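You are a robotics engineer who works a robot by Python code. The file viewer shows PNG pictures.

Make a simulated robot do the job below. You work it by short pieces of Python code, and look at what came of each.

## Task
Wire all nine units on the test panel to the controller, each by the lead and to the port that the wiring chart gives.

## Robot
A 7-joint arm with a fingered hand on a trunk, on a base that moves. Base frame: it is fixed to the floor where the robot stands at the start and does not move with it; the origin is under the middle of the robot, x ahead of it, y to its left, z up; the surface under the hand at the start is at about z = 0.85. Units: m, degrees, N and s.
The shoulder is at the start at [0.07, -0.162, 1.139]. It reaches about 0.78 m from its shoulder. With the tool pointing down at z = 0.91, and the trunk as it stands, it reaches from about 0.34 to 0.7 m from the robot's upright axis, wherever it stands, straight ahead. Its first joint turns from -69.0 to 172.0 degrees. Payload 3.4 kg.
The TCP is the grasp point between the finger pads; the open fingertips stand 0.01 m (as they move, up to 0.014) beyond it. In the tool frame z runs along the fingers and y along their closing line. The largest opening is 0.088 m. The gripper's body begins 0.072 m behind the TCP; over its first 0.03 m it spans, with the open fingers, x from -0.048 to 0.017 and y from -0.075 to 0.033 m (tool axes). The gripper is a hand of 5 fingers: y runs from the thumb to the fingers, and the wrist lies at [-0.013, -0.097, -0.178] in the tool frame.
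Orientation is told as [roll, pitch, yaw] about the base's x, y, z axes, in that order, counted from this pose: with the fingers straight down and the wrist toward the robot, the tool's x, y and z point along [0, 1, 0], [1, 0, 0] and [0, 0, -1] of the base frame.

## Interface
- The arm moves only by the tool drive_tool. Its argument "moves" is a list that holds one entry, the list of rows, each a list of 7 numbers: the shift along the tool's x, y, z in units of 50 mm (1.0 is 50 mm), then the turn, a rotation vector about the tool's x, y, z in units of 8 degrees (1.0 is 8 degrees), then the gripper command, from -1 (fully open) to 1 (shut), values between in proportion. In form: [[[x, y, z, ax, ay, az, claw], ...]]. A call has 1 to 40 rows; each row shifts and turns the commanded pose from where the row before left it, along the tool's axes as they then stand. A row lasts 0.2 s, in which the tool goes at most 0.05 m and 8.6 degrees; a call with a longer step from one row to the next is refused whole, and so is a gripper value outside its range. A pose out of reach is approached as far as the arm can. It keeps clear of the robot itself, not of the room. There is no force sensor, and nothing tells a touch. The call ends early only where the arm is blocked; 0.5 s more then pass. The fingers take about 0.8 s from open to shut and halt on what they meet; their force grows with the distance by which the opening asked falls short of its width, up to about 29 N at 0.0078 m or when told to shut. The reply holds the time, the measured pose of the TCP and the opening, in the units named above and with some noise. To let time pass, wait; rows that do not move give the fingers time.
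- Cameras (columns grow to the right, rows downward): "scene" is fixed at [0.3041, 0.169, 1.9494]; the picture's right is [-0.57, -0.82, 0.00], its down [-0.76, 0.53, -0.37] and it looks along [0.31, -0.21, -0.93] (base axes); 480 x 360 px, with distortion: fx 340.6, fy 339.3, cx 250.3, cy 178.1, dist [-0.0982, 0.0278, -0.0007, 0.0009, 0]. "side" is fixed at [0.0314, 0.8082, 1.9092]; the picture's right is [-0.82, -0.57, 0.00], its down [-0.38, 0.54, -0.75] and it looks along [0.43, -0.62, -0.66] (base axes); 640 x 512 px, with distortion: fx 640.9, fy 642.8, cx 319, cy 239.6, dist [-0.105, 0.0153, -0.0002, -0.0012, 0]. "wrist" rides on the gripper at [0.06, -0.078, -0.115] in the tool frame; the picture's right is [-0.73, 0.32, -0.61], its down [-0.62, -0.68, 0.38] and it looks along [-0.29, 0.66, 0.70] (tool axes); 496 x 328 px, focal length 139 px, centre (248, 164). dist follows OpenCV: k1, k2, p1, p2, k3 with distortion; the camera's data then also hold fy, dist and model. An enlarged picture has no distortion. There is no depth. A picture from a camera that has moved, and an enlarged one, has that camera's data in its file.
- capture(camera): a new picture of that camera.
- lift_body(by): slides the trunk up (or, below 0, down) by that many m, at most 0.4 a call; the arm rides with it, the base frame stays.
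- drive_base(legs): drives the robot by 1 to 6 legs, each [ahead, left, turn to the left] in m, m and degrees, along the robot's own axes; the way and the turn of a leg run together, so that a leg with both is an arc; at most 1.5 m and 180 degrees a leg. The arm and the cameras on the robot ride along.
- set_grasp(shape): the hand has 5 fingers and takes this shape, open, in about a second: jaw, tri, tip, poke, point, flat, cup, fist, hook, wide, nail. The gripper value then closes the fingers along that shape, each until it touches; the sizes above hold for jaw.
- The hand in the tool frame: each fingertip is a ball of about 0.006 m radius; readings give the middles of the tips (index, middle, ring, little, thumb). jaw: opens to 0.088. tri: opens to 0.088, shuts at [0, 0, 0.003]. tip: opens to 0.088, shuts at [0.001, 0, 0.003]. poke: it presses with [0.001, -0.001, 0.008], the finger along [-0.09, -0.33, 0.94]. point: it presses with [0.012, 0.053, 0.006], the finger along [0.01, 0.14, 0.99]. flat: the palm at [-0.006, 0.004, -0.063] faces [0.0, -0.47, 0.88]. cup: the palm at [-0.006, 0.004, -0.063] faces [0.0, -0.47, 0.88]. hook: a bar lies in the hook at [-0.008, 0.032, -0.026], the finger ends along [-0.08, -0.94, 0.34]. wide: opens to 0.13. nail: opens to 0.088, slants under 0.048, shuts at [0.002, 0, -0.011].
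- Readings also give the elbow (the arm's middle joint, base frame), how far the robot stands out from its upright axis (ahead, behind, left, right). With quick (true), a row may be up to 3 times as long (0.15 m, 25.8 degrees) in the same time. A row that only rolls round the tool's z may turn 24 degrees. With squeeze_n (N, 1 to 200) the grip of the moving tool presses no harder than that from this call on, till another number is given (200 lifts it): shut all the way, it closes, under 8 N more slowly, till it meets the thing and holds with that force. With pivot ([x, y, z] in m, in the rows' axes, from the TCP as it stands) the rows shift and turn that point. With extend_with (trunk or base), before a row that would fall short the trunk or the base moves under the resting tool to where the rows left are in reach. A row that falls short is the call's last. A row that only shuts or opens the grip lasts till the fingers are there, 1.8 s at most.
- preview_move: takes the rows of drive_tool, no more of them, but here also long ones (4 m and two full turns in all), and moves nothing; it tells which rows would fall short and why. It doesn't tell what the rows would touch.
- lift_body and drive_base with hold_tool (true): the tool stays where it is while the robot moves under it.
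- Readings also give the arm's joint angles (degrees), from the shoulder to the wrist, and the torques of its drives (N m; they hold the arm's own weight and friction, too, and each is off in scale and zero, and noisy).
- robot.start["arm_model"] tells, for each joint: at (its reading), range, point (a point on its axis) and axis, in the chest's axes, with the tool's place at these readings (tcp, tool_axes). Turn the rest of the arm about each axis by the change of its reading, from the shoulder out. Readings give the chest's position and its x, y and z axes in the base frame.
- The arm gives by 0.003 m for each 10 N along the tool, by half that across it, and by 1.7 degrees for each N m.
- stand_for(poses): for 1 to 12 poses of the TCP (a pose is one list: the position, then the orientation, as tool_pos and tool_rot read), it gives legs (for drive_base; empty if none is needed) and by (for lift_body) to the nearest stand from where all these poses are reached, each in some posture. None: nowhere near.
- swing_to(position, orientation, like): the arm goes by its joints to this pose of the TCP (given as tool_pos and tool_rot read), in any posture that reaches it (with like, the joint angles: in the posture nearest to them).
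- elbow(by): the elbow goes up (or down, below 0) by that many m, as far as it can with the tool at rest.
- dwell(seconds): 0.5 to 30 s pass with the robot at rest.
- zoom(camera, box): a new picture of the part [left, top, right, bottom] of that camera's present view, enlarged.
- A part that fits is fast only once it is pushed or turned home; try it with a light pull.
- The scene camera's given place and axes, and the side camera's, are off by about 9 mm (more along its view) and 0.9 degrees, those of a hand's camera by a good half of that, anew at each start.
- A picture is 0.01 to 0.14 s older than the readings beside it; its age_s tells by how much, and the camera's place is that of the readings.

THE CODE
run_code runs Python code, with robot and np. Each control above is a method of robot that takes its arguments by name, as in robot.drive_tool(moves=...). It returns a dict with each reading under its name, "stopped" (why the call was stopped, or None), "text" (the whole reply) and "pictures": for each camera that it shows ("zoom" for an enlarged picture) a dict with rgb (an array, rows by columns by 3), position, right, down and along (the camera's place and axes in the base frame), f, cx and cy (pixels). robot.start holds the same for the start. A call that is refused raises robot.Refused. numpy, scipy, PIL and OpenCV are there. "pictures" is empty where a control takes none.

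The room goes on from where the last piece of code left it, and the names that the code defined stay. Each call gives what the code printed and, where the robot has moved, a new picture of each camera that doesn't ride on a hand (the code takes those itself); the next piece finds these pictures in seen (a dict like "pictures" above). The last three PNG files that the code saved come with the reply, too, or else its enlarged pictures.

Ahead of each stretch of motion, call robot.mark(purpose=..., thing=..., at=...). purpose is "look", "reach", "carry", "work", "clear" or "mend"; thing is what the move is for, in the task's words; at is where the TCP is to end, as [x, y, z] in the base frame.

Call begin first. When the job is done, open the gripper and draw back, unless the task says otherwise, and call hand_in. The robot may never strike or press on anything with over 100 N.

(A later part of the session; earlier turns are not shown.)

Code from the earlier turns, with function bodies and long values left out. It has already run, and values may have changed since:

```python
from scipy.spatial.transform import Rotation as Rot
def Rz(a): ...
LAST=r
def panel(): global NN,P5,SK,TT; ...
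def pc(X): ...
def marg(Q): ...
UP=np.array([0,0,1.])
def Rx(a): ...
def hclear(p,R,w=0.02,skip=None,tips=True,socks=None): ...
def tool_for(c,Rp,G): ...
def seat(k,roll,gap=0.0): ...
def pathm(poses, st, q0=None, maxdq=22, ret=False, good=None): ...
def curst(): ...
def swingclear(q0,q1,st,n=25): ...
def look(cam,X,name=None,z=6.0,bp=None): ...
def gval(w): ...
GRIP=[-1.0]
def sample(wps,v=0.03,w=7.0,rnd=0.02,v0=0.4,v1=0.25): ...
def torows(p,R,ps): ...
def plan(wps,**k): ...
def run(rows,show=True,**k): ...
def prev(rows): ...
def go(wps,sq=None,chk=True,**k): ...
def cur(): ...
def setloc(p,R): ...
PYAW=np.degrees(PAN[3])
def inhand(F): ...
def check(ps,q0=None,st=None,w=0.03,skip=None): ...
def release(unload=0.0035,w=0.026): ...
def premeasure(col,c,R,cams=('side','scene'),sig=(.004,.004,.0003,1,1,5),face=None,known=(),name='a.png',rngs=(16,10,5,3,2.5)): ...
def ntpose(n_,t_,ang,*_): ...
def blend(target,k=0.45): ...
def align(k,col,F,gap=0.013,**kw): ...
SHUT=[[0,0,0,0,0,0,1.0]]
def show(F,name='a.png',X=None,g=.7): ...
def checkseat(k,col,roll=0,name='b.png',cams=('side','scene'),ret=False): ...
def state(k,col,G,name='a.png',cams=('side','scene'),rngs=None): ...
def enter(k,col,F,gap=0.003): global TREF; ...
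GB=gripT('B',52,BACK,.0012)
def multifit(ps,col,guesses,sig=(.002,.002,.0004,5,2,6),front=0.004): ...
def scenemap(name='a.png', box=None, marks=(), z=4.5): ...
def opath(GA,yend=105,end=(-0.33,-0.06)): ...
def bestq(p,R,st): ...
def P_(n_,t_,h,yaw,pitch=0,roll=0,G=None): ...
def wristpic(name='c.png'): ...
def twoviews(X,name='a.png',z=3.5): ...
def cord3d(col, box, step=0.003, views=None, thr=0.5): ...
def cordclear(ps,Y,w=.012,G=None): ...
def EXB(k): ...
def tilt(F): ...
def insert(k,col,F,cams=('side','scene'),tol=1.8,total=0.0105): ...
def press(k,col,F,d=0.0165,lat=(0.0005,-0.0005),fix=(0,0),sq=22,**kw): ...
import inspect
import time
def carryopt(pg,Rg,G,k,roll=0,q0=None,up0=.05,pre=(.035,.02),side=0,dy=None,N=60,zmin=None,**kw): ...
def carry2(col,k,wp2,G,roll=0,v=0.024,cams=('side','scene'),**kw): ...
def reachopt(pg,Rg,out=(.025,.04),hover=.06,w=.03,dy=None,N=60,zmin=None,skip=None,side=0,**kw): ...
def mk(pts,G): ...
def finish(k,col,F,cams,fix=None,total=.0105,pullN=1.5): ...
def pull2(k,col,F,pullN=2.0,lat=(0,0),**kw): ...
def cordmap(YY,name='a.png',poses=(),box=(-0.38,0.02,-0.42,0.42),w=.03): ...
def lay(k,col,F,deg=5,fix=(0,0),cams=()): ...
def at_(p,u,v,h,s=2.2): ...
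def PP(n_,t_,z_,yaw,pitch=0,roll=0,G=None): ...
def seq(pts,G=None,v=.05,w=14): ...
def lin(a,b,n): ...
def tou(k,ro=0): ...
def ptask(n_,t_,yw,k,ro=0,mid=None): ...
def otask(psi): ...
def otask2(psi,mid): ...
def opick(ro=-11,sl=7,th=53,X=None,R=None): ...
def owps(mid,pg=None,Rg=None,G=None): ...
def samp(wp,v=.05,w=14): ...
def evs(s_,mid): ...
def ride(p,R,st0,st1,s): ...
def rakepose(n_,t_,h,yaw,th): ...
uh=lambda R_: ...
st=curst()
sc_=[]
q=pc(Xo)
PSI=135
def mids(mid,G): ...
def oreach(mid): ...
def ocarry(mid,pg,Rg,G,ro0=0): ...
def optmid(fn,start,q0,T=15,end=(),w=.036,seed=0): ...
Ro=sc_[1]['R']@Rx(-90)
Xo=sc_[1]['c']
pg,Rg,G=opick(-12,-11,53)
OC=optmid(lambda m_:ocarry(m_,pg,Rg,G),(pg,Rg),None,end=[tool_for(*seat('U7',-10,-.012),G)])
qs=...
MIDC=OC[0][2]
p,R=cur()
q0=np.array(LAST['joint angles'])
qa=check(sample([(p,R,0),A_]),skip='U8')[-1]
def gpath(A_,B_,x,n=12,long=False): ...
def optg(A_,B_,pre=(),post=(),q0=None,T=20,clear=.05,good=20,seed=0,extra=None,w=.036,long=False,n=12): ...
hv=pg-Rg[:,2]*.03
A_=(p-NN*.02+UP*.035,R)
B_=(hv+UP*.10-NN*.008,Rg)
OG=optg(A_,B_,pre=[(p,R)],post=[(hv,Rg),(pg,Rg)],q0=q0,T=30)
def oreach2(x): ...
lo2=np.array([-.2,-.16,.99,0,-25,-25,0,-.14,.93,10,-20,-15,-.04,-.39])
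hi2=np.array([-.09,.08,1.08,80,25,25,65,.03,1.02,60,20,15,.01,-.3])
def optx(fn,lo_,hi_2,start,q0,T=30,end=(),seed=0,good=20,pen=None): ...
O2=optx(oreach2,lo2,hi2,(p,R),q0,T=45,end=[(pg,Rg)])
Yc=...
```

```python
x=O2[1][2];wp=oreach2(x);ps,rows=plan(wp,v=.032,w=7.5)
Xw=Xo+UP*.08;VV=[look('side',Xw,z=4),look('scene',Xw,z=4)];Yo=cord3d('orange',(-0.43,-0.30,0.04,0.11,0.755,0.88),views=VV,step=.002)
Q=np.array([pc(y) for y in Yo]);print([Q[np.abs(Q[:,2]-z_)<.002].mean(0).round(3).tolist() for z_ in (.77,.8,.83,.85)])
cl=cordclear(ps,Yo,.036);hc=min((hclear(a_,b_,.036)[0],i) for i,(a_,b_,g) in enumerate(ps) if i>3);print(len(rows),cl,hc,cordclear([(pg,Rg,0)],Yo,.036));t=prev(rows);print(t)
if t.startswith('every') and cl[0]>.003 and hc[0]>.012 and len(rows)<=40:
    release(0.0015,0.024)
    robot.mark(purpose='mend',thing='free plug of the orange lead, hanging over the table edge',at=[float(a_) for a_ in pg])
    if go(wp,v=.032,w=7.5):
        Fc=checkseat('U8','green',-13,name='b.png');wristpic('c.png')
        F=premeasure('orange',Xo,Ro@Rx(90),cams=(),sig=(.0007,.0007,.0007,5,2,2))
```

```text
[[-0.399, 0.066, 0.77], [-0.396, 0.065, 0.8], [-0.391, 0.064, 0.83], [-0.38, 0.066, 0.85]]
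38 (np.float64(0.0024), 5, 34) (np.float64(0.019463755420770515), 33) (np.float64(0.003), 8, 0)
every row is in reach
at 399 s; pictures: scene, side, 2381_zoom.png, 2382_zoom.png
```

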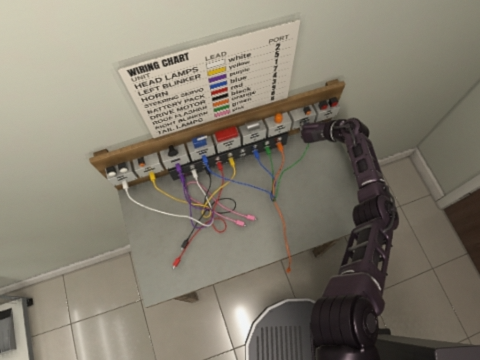

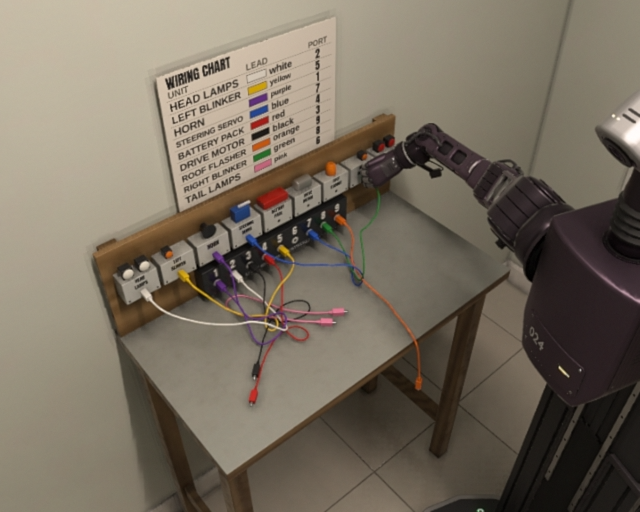

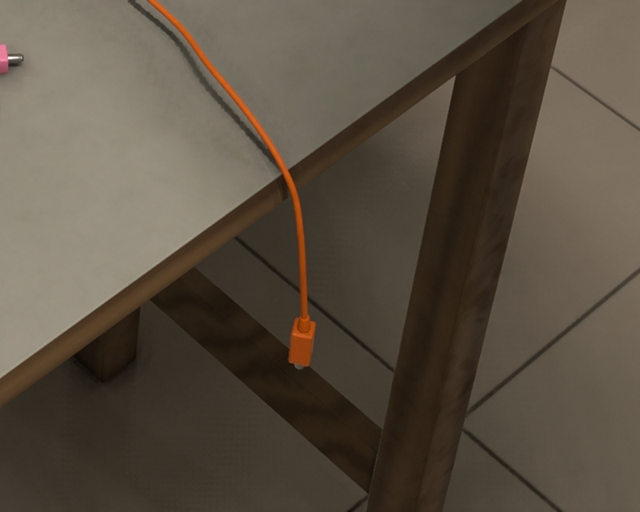

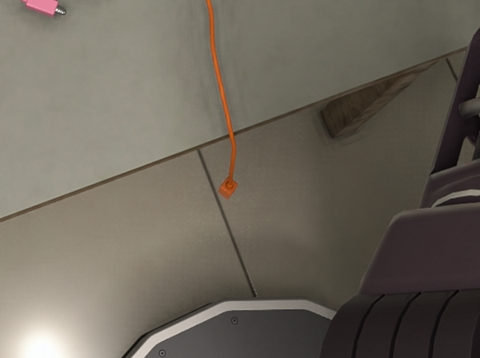

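```python
ud=Rz(PYAW+150)[:,0]
wp=oreach2(x);wp[-2]=(hv+UP*.035+ud*.018,Rg);wp[-3]=(wp[-3][0]+ud*.008,*wp[-3][1:]);ps,rows=plan(wp,v=.032,w=7.5);check(ps,w=.036,skip='U8')
cl=cordclear(ps,Yo,.036);hc=min((hclear(a_,b_,.036)[0],i) for i,(a_,b_,g) in enumerate(ps) if i>3);print(len(rows),cl,hc);t=prev(rows);print(t)
if t.startswith('every') and cl[0]>.003 and hc[0]>.012 and len(rows)<=40:
    release(0.0015,0.024)
    robot.mark(purpose='mend',thing='free plug of the orange lead, hanging over the table edge',at=[float(a_) for a_ in pg])
    if go(wp,v=.032,w=7.5):
        Fc=checkseat('U8','green',-13,name='b.png');wristpic('c.png')
        F=premeasure('orange',Xo,Ro@Rx(90),cams=(),sig=(.0007,.0007,.0007,5,2,2))
```

```text
rows 38 clear 0.0170 sphere 5 row 0 margin 15 [  41.   48. -123.   92. -107.   59.   99.]
38 (np.float64(0.0045), 5, 37) (np.float64(0.02892619912881055), 32)
every row is in reach
t 409.3 stop None pos [0.3281, -0.008, 0.7633] rot [34.4, 9.3, -150.9] w 0.0351 q [19.6, 52.1, -90.6, 92.1, -118.0, 74.6, 92.3] base [0.0154, 0.0888, 56.1] chest z 1.3246
err n,t,z mm [-2.37 -0.61 -1.44] rot [0.08 0.19 0.28]
U8 green front [ 0.08  0.08 -0.06] rpy [-16.1   0.2  -1.3] [89, 67]
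cam shift [ 0.44 -2.39  0.65] sd [0.64 0.66 0.94] face [(0, None)]
plug [('wrist', 95, 0.13)] sd [0.61 0.61 0.65 0.76 0.34 0.52]
plug moved mm [0.2 0.8 0.1] turned [ 0.2 -0.4  0. ]
at 409 s; pictures: scene, side, b.png, c.png, a.png
```

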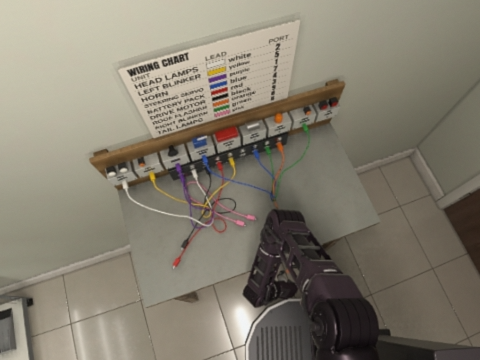

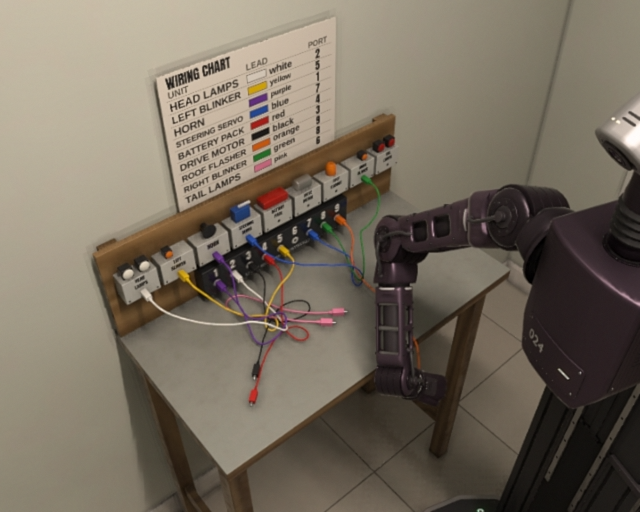

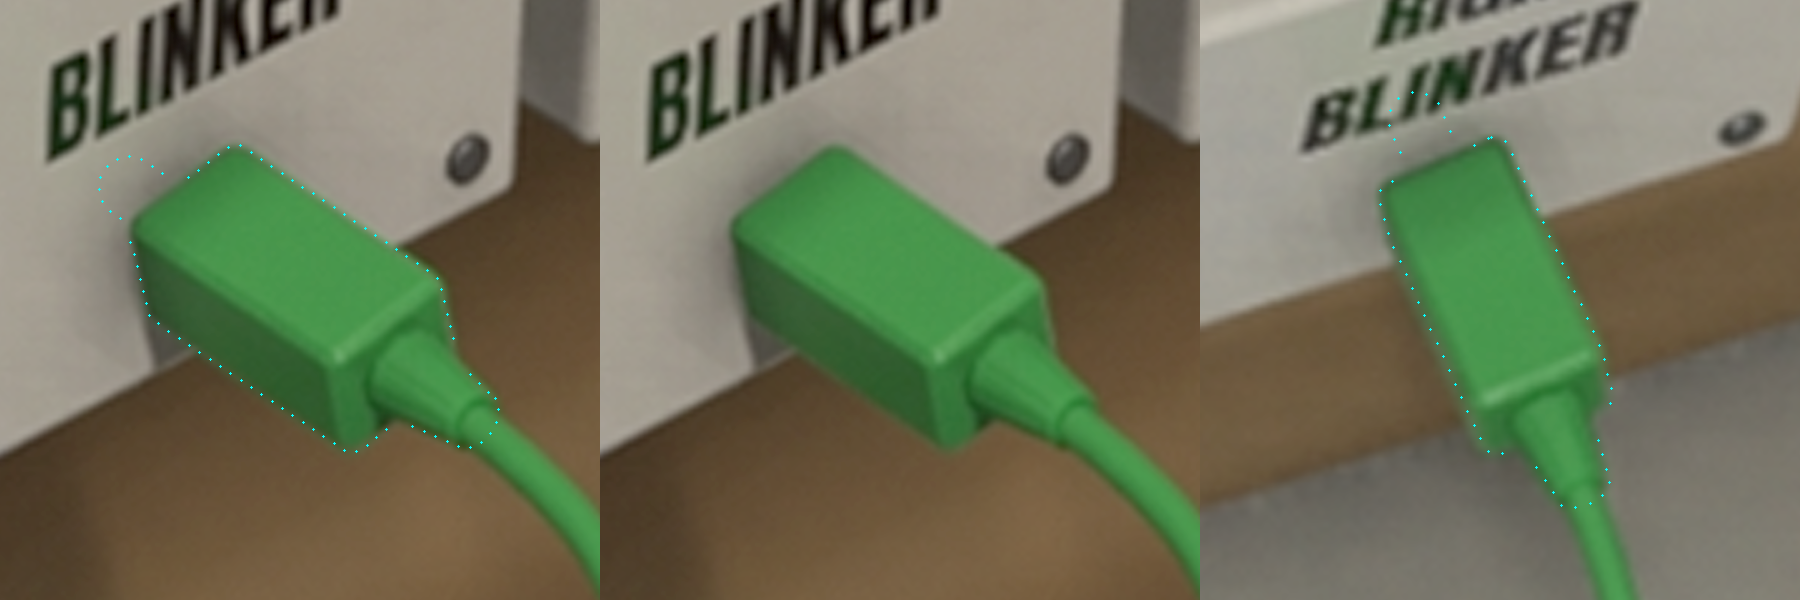

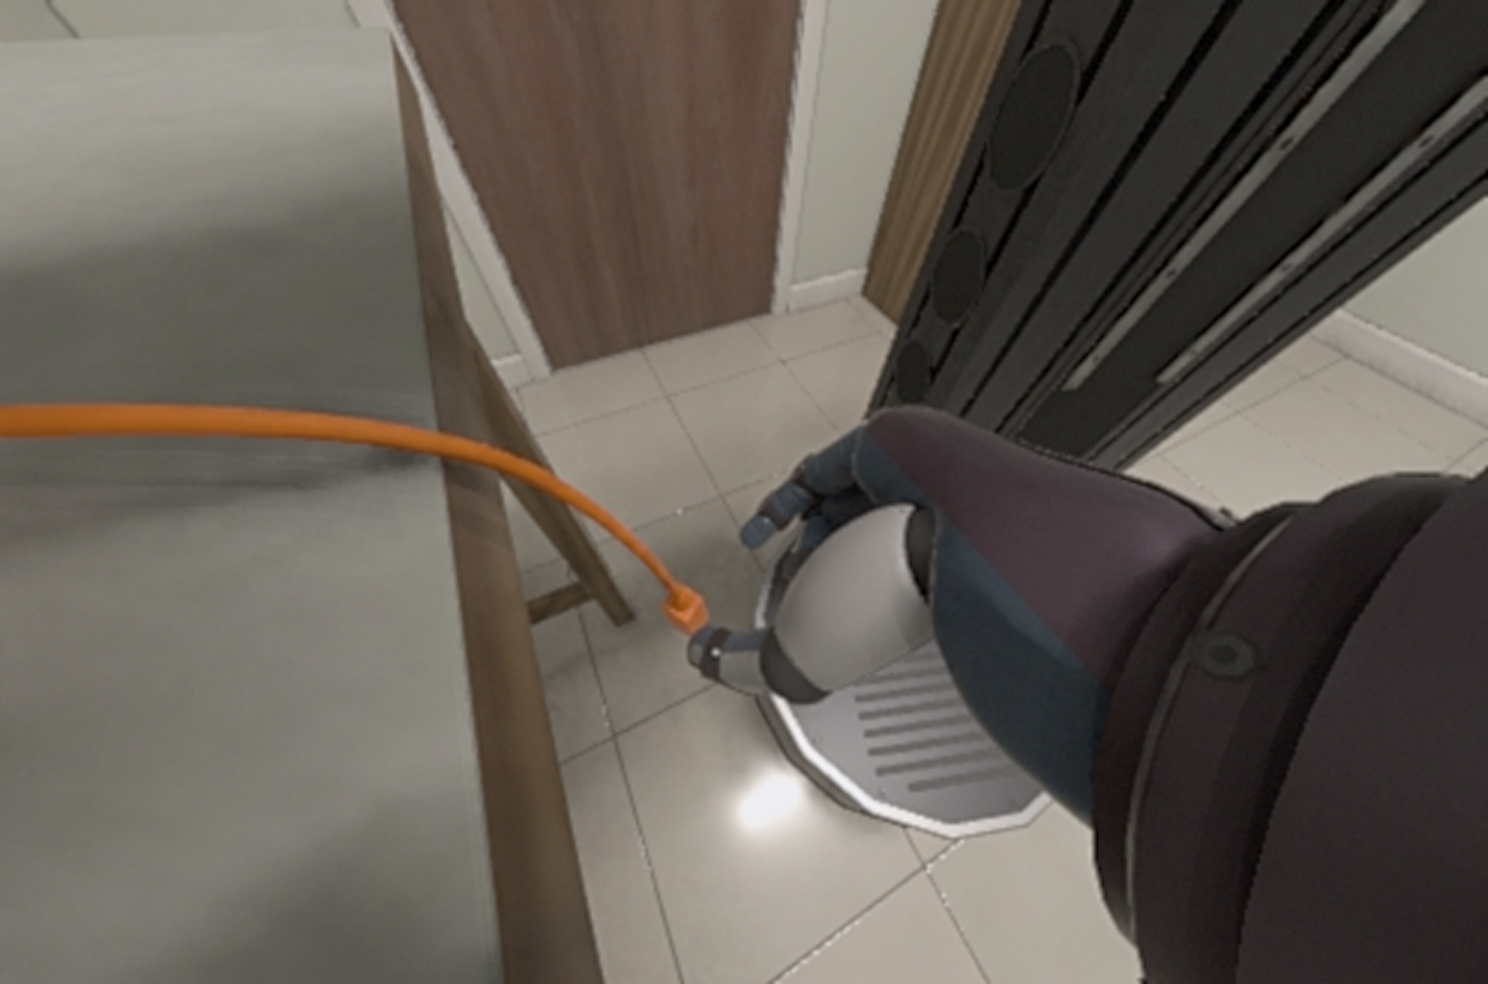

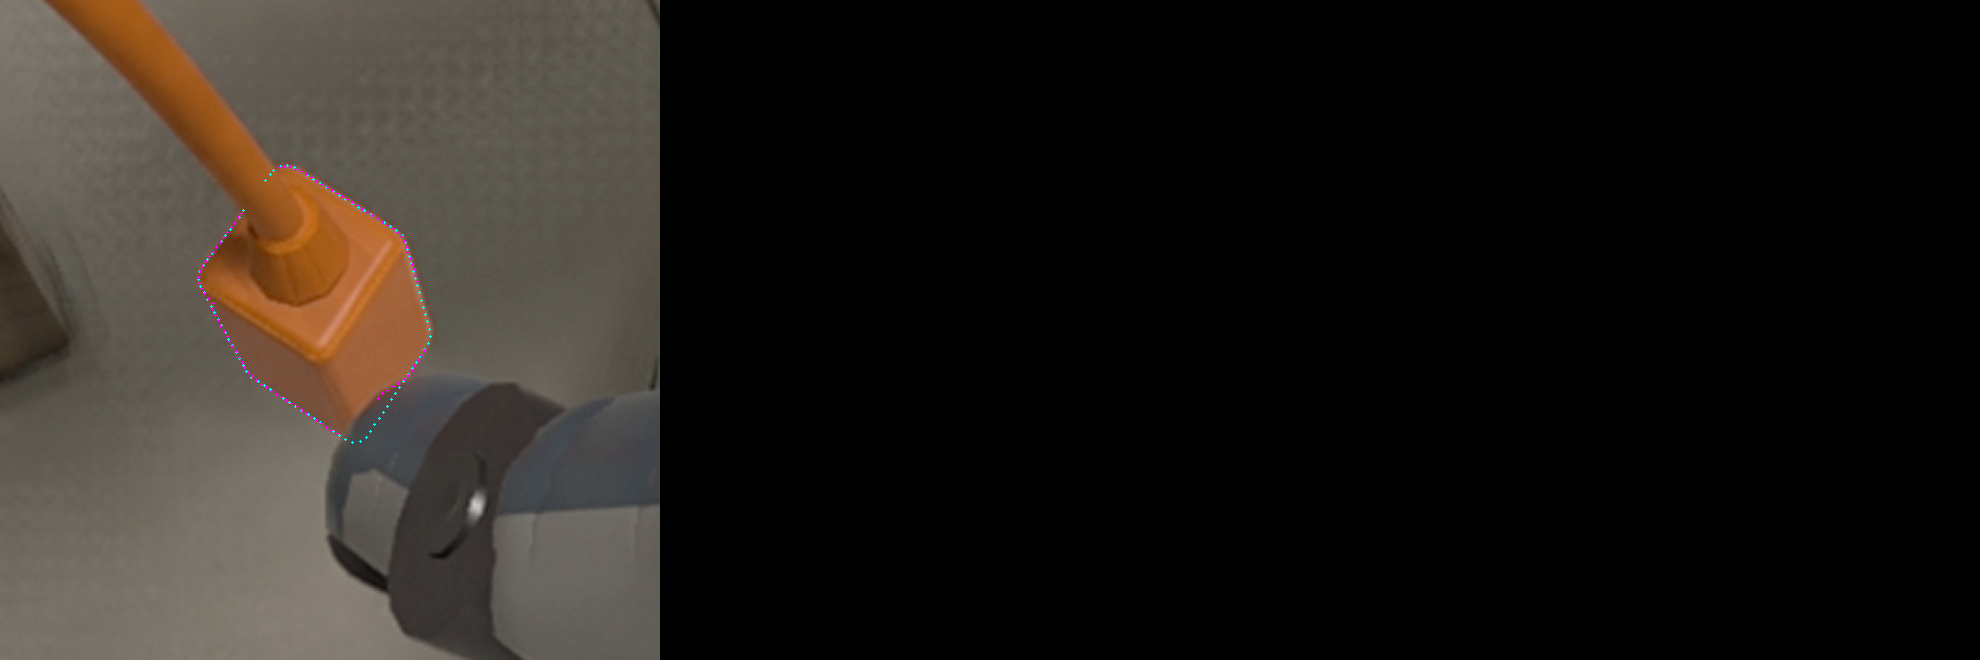

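```python
Xo=F['c'];Ro=F['R']@Rx(-90);pg,Rg,G=opick(-12,-11,53);blend(wp[-1],.7);p,R=cur()
ps,rows=plan([(pg,Rg)],v=.008);wp2=ocarry(MIDC,pg,Rg,G);ps2=sample([(pg,Rg,1)]+wp2+[tool_for(*seat('U7',-10,-.012),G)],v=.025)
qq=check(ps+ps2,w=.012);print(len(ps2));t=prev(torows(p,R,ps[1::2]+[ps[-1]]+ps2));print(t,np.round(hclear(pg,Rg,.036),3))
if t.startswith('every'):
    run(rows+[[0,0,0,0,0,0,GRIP[0]]]+SHUT*4,squeeze_n=8);print('tips',LAST['fingertips'][0],LAST['fingertips'][4])
    p,R=cur();ps_=[look('wrist',Xo,z=5)];cg=p+R@G[0];Rgp=R@G[1]@Rx(90)
    F=multifit(ps_,'orange',[(cg,Rgp),(cg,Rgp@Rx(8)),(cg,R@G[1]@Rz(6)@Rx(96))],sig=(.0015,.001,.0015,8,5,6));G2=inhand(F);G2n=(G2[0],G2[1]@Rx(-90))
    print('vs usual',((G2n[0]-GB[0])@GB[1]*1e3).round(1),Rot.from_matrix(GB[1].T@G2n[1]).as_euler('xyz',degrees=True).round(1));show(F,'a.png',g=.6)
```

```text
rows 36 clear -0.0011 sphere 5 row 35 margin 16 [  32.   96. -130.   63.   95.   52.  -33.]
30
every row is in reach [ 0.018 20.   ]
t 413.1 stop None pos [0.3396, -0.0185, 0.7378] rot [34.6, 9.9, -151.6] w 0.0097 q [20.8, 49.9, -95.0, 83.6, -115.9, 68.5, 88.8] base [0.0154, 0.0888, 56.1] chest z 1.325
tips [0.0007, 0.0092, 0.0026] [-0.0001, -0.0106, 0.0016]
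  guess score 84 yaw 73.2 [-0.4034  0.0678  0.7343]
  guess score 84 yaw 73.1 [-0.4035  0.0678  0.7343]
  guess score 85 yaw 73.8 [-0.4035  0.0678  0.7342]
vs usual [-1.   1.1 -0.3] [2.  0.5 5.1]
at 413 s; pictures: scene, side, a.png
```

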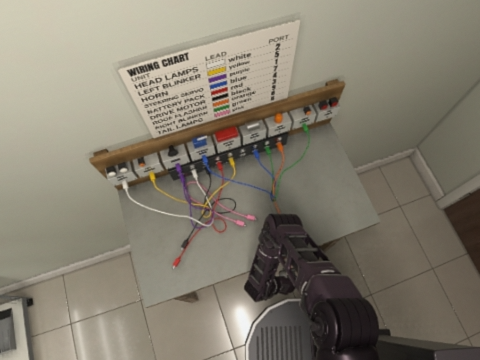

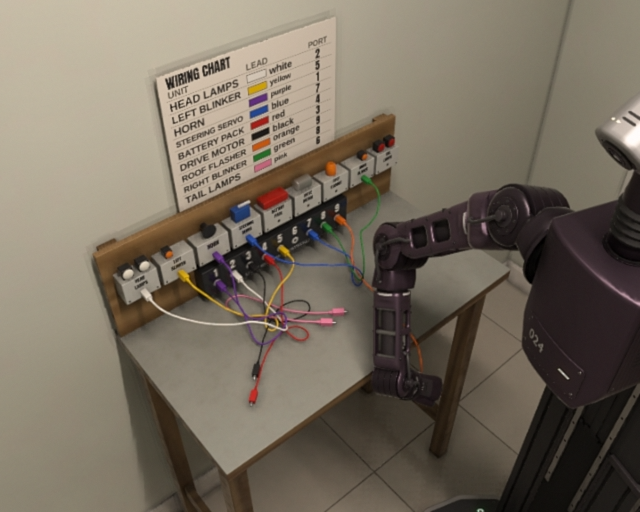

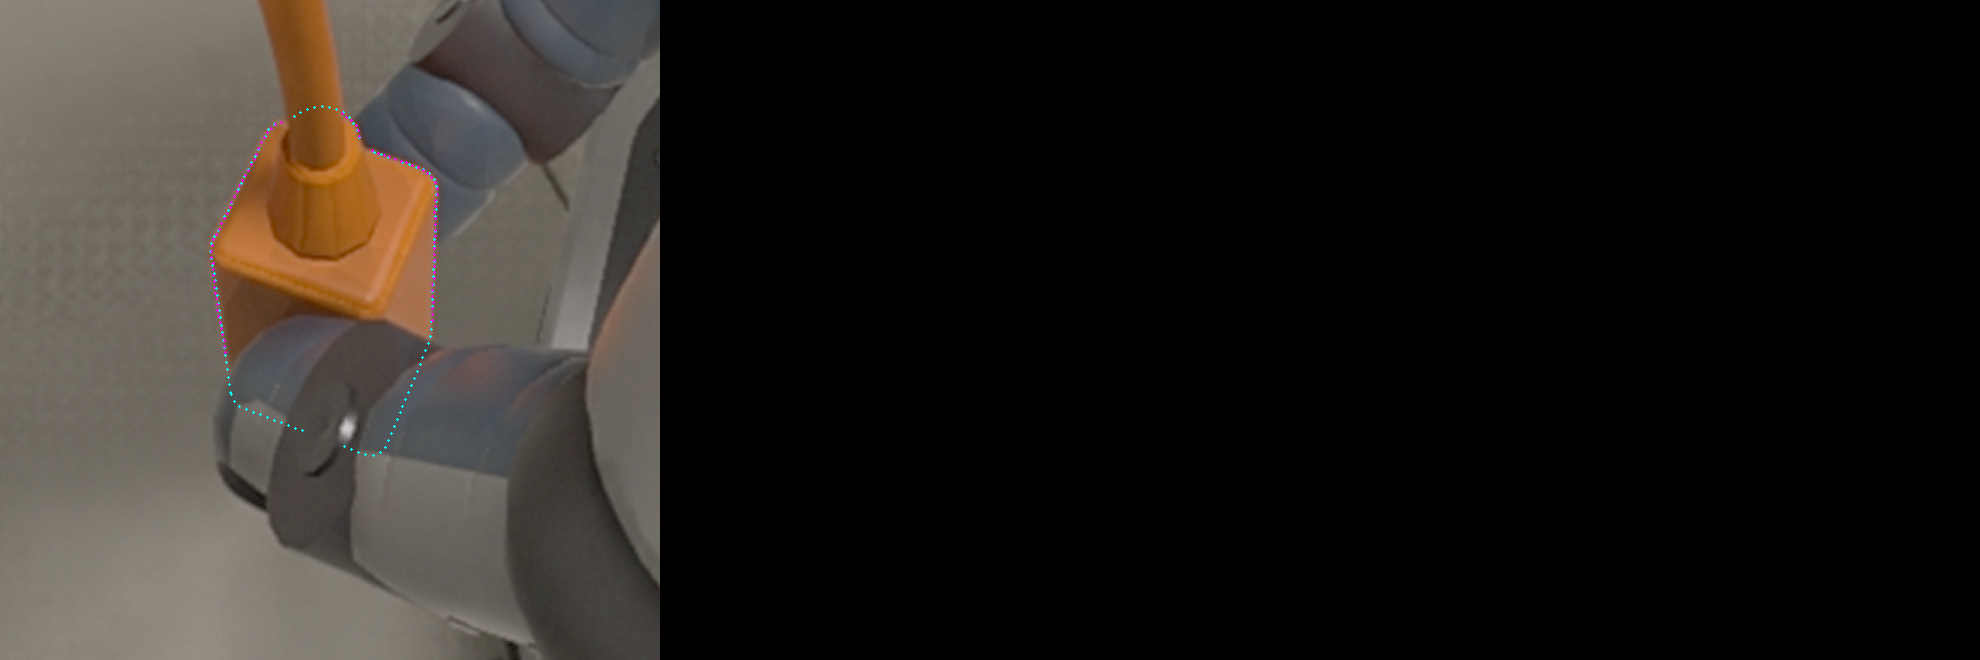

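```python
setloc(*F['tool']);pg,Rg=F['tool'];wp2=ocarry(MIDC,pg,Rg,G2n);ps,rows=plan(wp2,v=.024);check(ps,w=.012)
print(min((round(float(hclear(a_,b_,.012)[0]),3),i) for i,(a_,b_,g) in enumerate(ps)),cordclear(ps,Yc,.012,G=G2n),[pc(a_[0]).round(3).tolist() for a_ in wp2])
t=prev(rows);print(t)
if t.startswith('every'):
    F=carry2('orange','U7',wp2,G2,80)
    twoviews(ntpose(-0.15,0.1,0)[0]+UP*.03,'b.png',z=2.8)
```

```text
rows 30 clear 0.0226 sphere 6 row 4 margin 9 [  97.  128. -134.   79.   15.    8.   -5.]
(0.023, 4) (np.float64(0.0451), 6, 28) [[-0.413, 0.066, 0.785], [-0.413, 0.068, 0.867], [-0.356, 0.046, 0.942], [-0.305, 0.046, 0.955], [-0.255, 0.044, 0.968], [-0.166, 0.108, 0.987], [-0.076, 0.17, 1.006], [-0.054, 0.17, 0.993], [-0.037, 0.17, 0.991]]
every row is in reach
rows 30 clear 0.0226 sphere 6 row 4 margin 9 [  97.  128. -134.   79.   15.    8.   -5.]
t 419.6 stop None pos [0.6688, -0.2174, 0.9907] rot [-53.6, 11.7, 69.3] w 0.0097 q [96.8, 128.4, -133.7, 78.6, 18.5, 8.3, -7.6] base [0.0154, 0.0888, 56.1] chest z 1.3266
err n,t,z mm [0.4  3.59 0.38] rot [ 0.25 -0.07 -0.37]
cam shift [ 0.51 -1.15  0.65] sd [0.18 0.22 0.07] face [(245, 0.18), (330, 0.85), (309, 0.16), (374, 0.2)]
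plug [('wrist', 94, 0.3), ('side', 10, 0.36), ('scene', 12, 0.22), ('wrist', 0, None), ('wrist', 74, 0.31), ('wrist', 74, 0.27)] sd [0.35 0.11 0.12 0.69 0.57 0.35]
tip rel. socket n,t,z mm [-9.18  6.68  2.24] roll,pitch,yaw [80.6 -2.  -3.9]
in hand moved mm [-0.42 -0.22  0.08] turned [ 0.3 -3.8  1.5] tips [0.0007, 0.0092, 0.0026] [0.001, -0.0113, 0.0017]
at 420 s; pictures: scene, side, a.png, b.png
```

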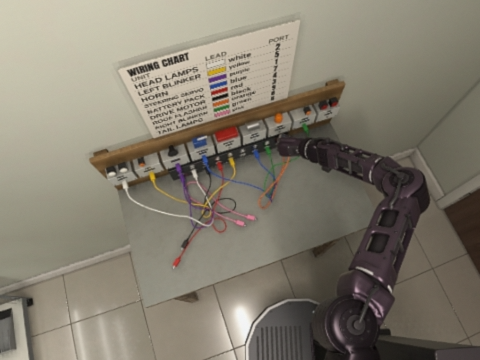

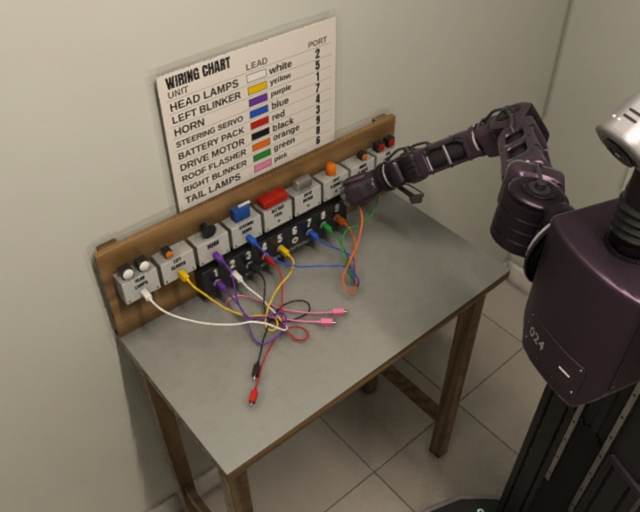

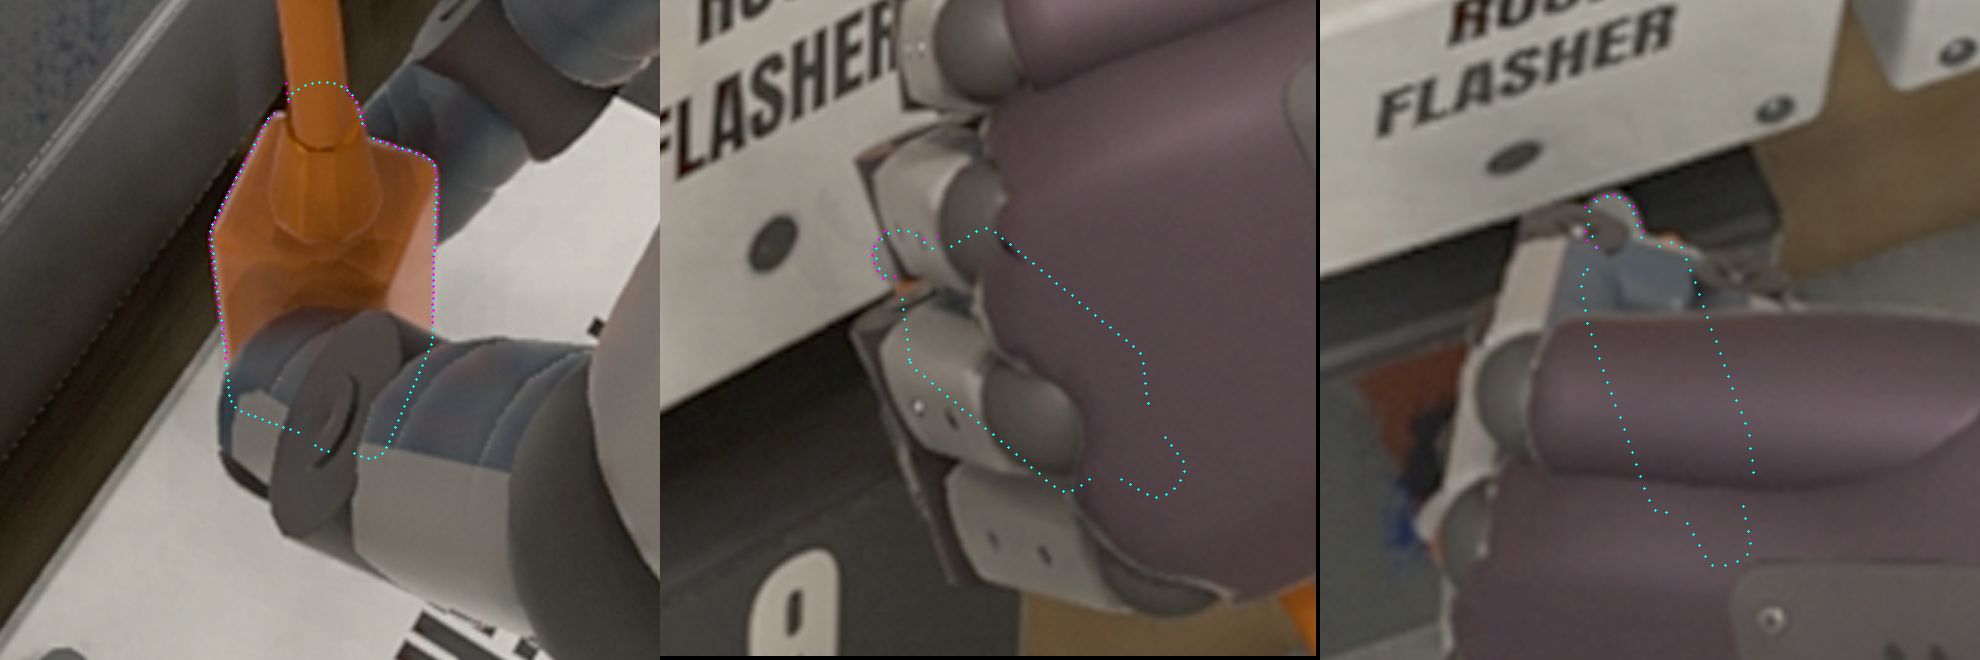

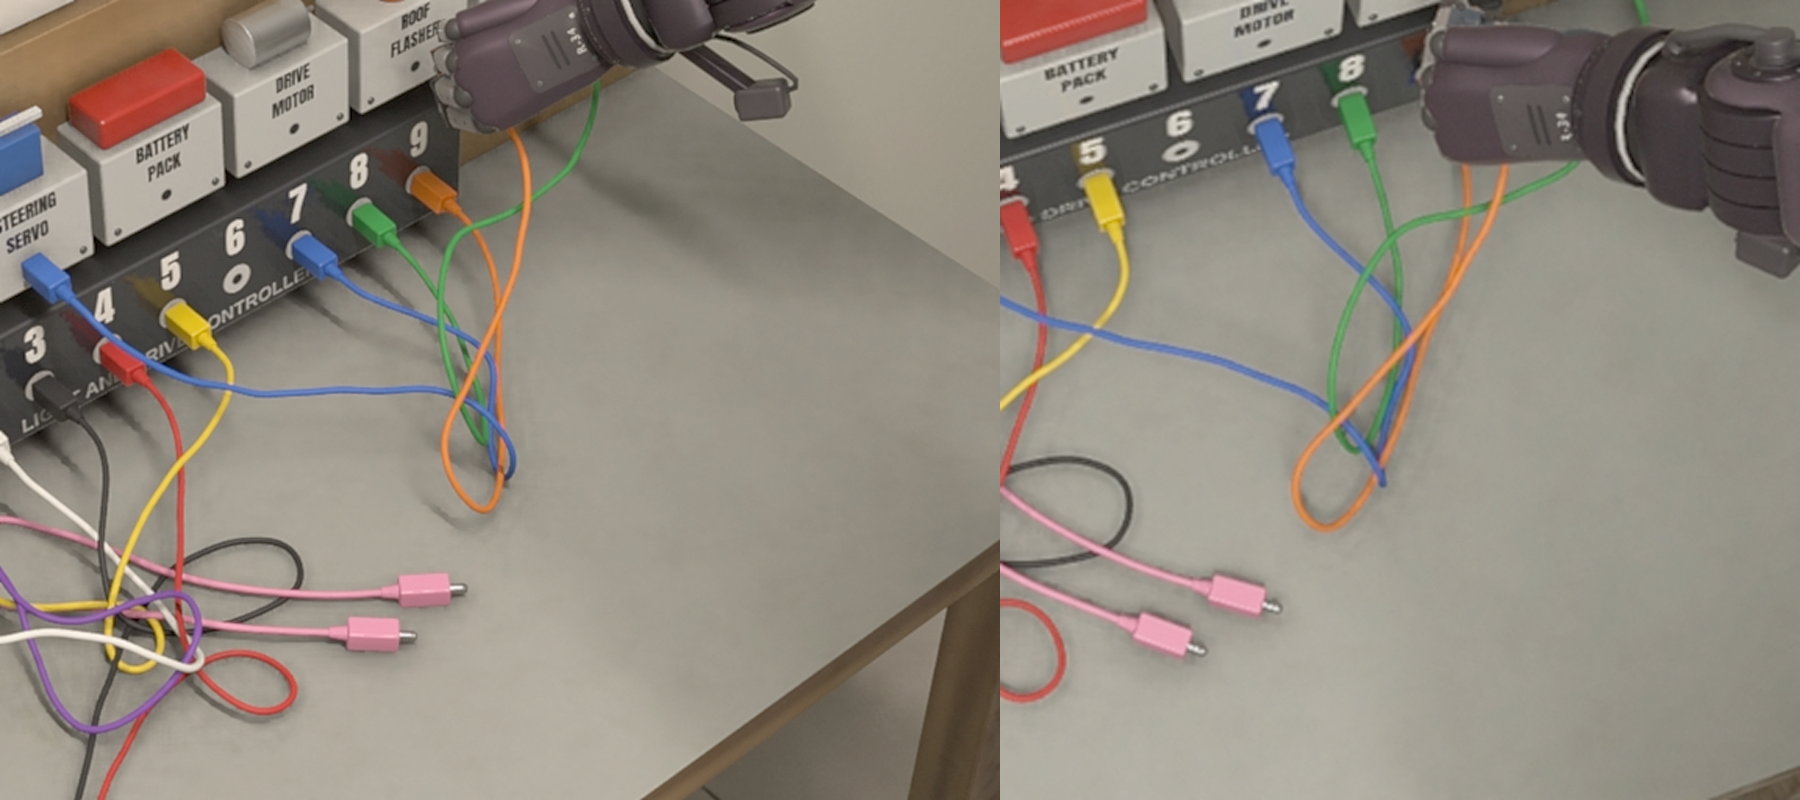

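```python
F=align('U7','orange',F,gap=0.0135,cams=('side',),extra=EXB('U7'),sig=(.0004,.0004,.0004,3,3,3),rngs=(8,5,3,2.5))
G=inhand(F);print('vs usual',((G[0]-GB[0])@GB[1]*1e3).round(1),Rot.from_matrix(GB[1].T@G[1]@Rx(-90)).as_euler('xyz',degrees=True).round(1))
```

```text
t 421.3 stop None pos [0.6753, -0.2131, 0.9901] rot [-51.7, 11.9, 73.6] w 0.0097 q [94.0, 124.4, -135.3, 74.3, 19.0, 14.5, -5.3] base [0.0154, 0.0888, 56.1] chest z 1.3266
cam shift [ 0.97 -0.37  0.9 ] sd [0.19 0.2  0.07] face [(373, 0.17), (292, 0.94), (328, 0.18), (355, 0.21)]
plug [('wrist', 93, 0.33), ('side', 13, 0.17), ('wrist', 0, None), ('wrist', 74, 0.31), ('wrist', 74, 0.33)] sd [0.28 0.1  0.11 0.72 0.52 0.33]
tip rel. socket n,t,z mm [-3.75 -1.01 -0.1 ] roll,pitch,yaw [80.4  0.   0.1]
in hand moved mm [-0.13 -0.    0.02] turned [-0.   0.2 -0.3] tips [0.0007, 0.0092, 0.0026] [0.001, -0.0113, 0.0017]
vs usual [-1.5  1.  -0.5] [ 2.4 -0.6  1.5]
at 421 s; pictures: scene, side, a.png
```

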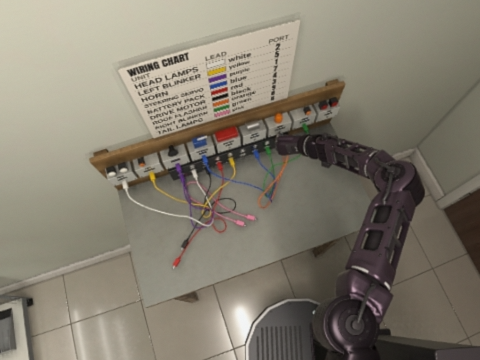

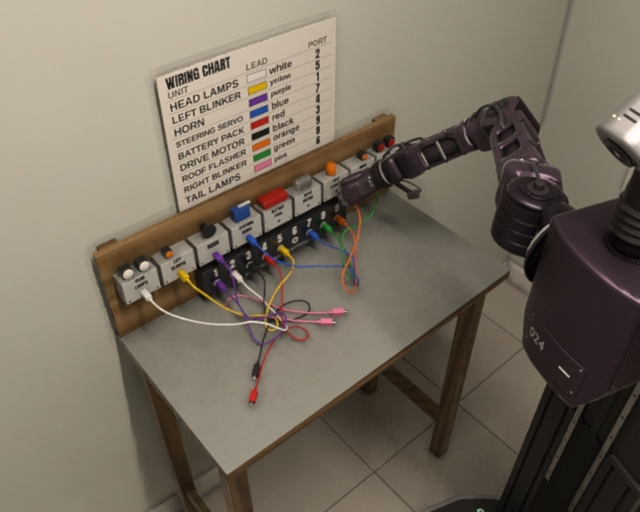

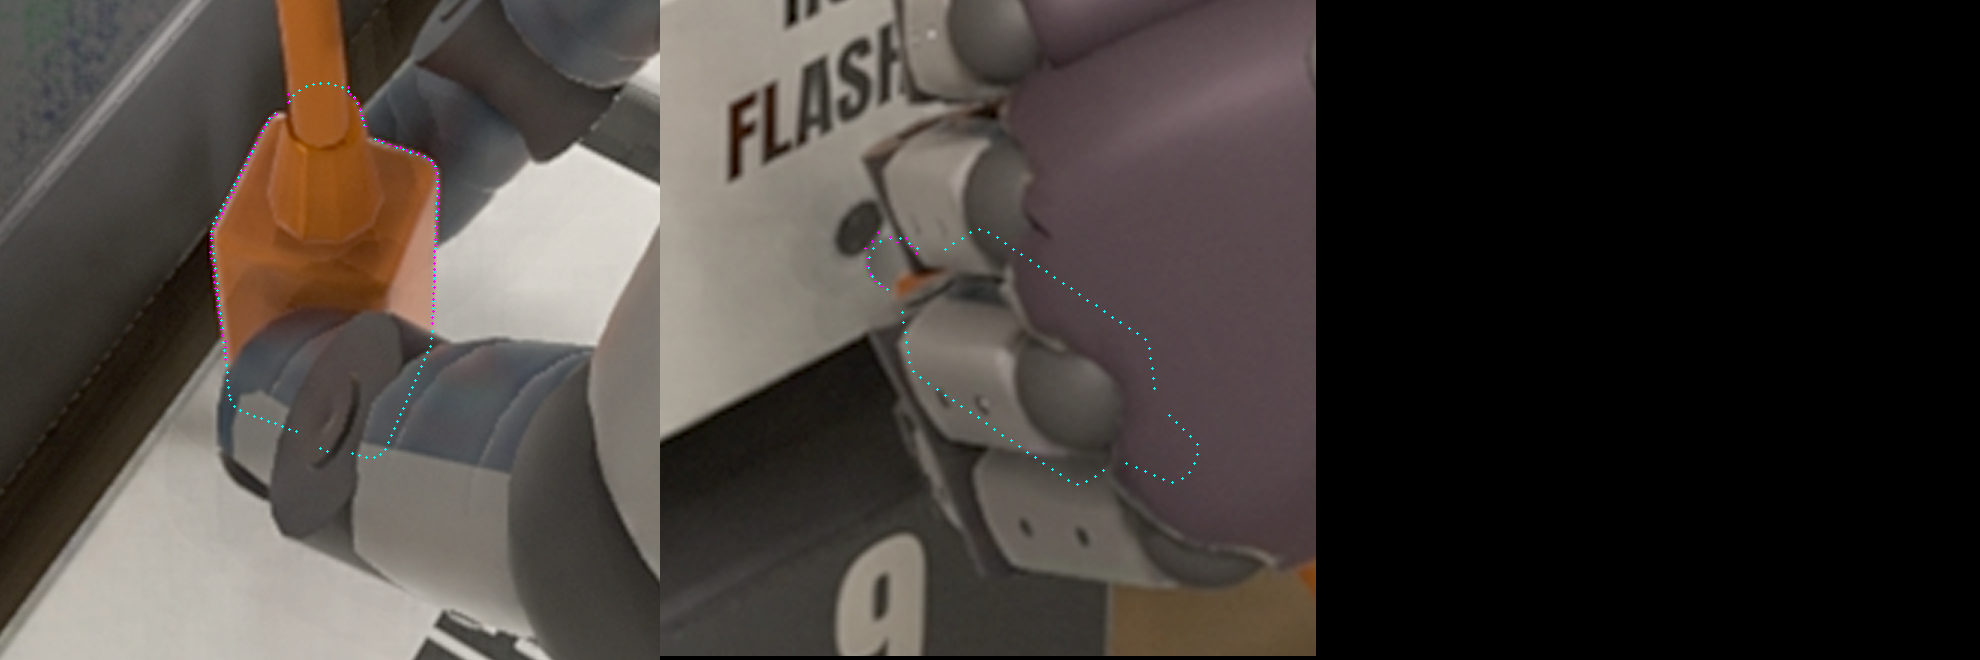

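```python
p,R=cur();print(prev(torows(p,R,[(p+NN*d_,R,1) for d_ in (.01,.02,.03)])))
G,ro=enter('U7','orange',F);F=state('U7','orange',G,cams=('side',),name='b.png');print(tilt(F)*1e3)
if F['d'][0]>-8.2 and np.linalg.norm(F['d'][1:])<1.8 and np.abs(F['rpy'][1:]).max()<5:
    F,ok=finish('U7','orange',F,('side',),total=.0085);print(ok)
```

```text
every row is in reach
t 422.8 stop None pos [0.6836, -0.2171, 0.9894] rot [-51.6, 12.0, 73.7] w 0.0099 q [94.4, 122.3, -136.6, 70.9, 19.4, 16.5, -4.2] base [0.0153, 0.0889, 56.1] chest z 1.3277
force [ 8.8 -0.4 -4.5] tips [0.0007, 0.0092, 0.0026] [0.0012, -0.0103, 0.0016]
front by hand n,t,z [-5.29 -0.24  0.63]
front by sight [-7.02  0.21  0.73] rpy [80.6 -0.3 -0.6] [97, 0, 0, 75, 76]
[-0.0701  0.6075]
fix [ 0.0561 -0.486 ]
t 423.9 stop None pos [0.6886, -0.2177, 0.9896] rot [-51.7, 12.0, 73.7] w 0.0084 q [94.9, 121.1, -137.6, 68.8, 19.6, 17.6, -3.5] base [0.0153, 0.0889, 56.1] chest z 1.3277
force [ 9.8  0.6 -3. ] tips [0.001, 0.0076, 0.0031] [0.0018, -0.0095, 0.002]
front by hand n,t,z [-1.76  0.13  0.34]
front by sight [-2.63  0.07  0.53] rpy [80.  -0.6  0.2] [93, 0, 0, 72, 73]
pinch in plug frame [-0.9  1.8  0.5]
fix [-0.1545 -0.2625]
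t 424.8 stop None pos [0.6915, -0.219, 0.991] rot [-51.7, 11.9, 73.8] w 0.0085 q [95.7, 119.8, -139.0, 66.3, 19.8, 19.2, -2.8] base [0.0153, 0.0889, 56.1] chest z 1.3275
force [21.6  0.9 -3.6] tips [0.0021, 0.0079, 0.0031] [0.0016, -0.0095, 0.0027]
front by hand n,t,z [0.24 0.24 1.2 ]
front by sight [-1.11 -0.11  0.52] rpy [80.3  0.3  1. ] [95, 0, 0, 72, 72]
pinch in plug frame [0.4 2.2 0.7]
True
at 425 s; pictures: scene, side, b.png, c.png, a.png
```

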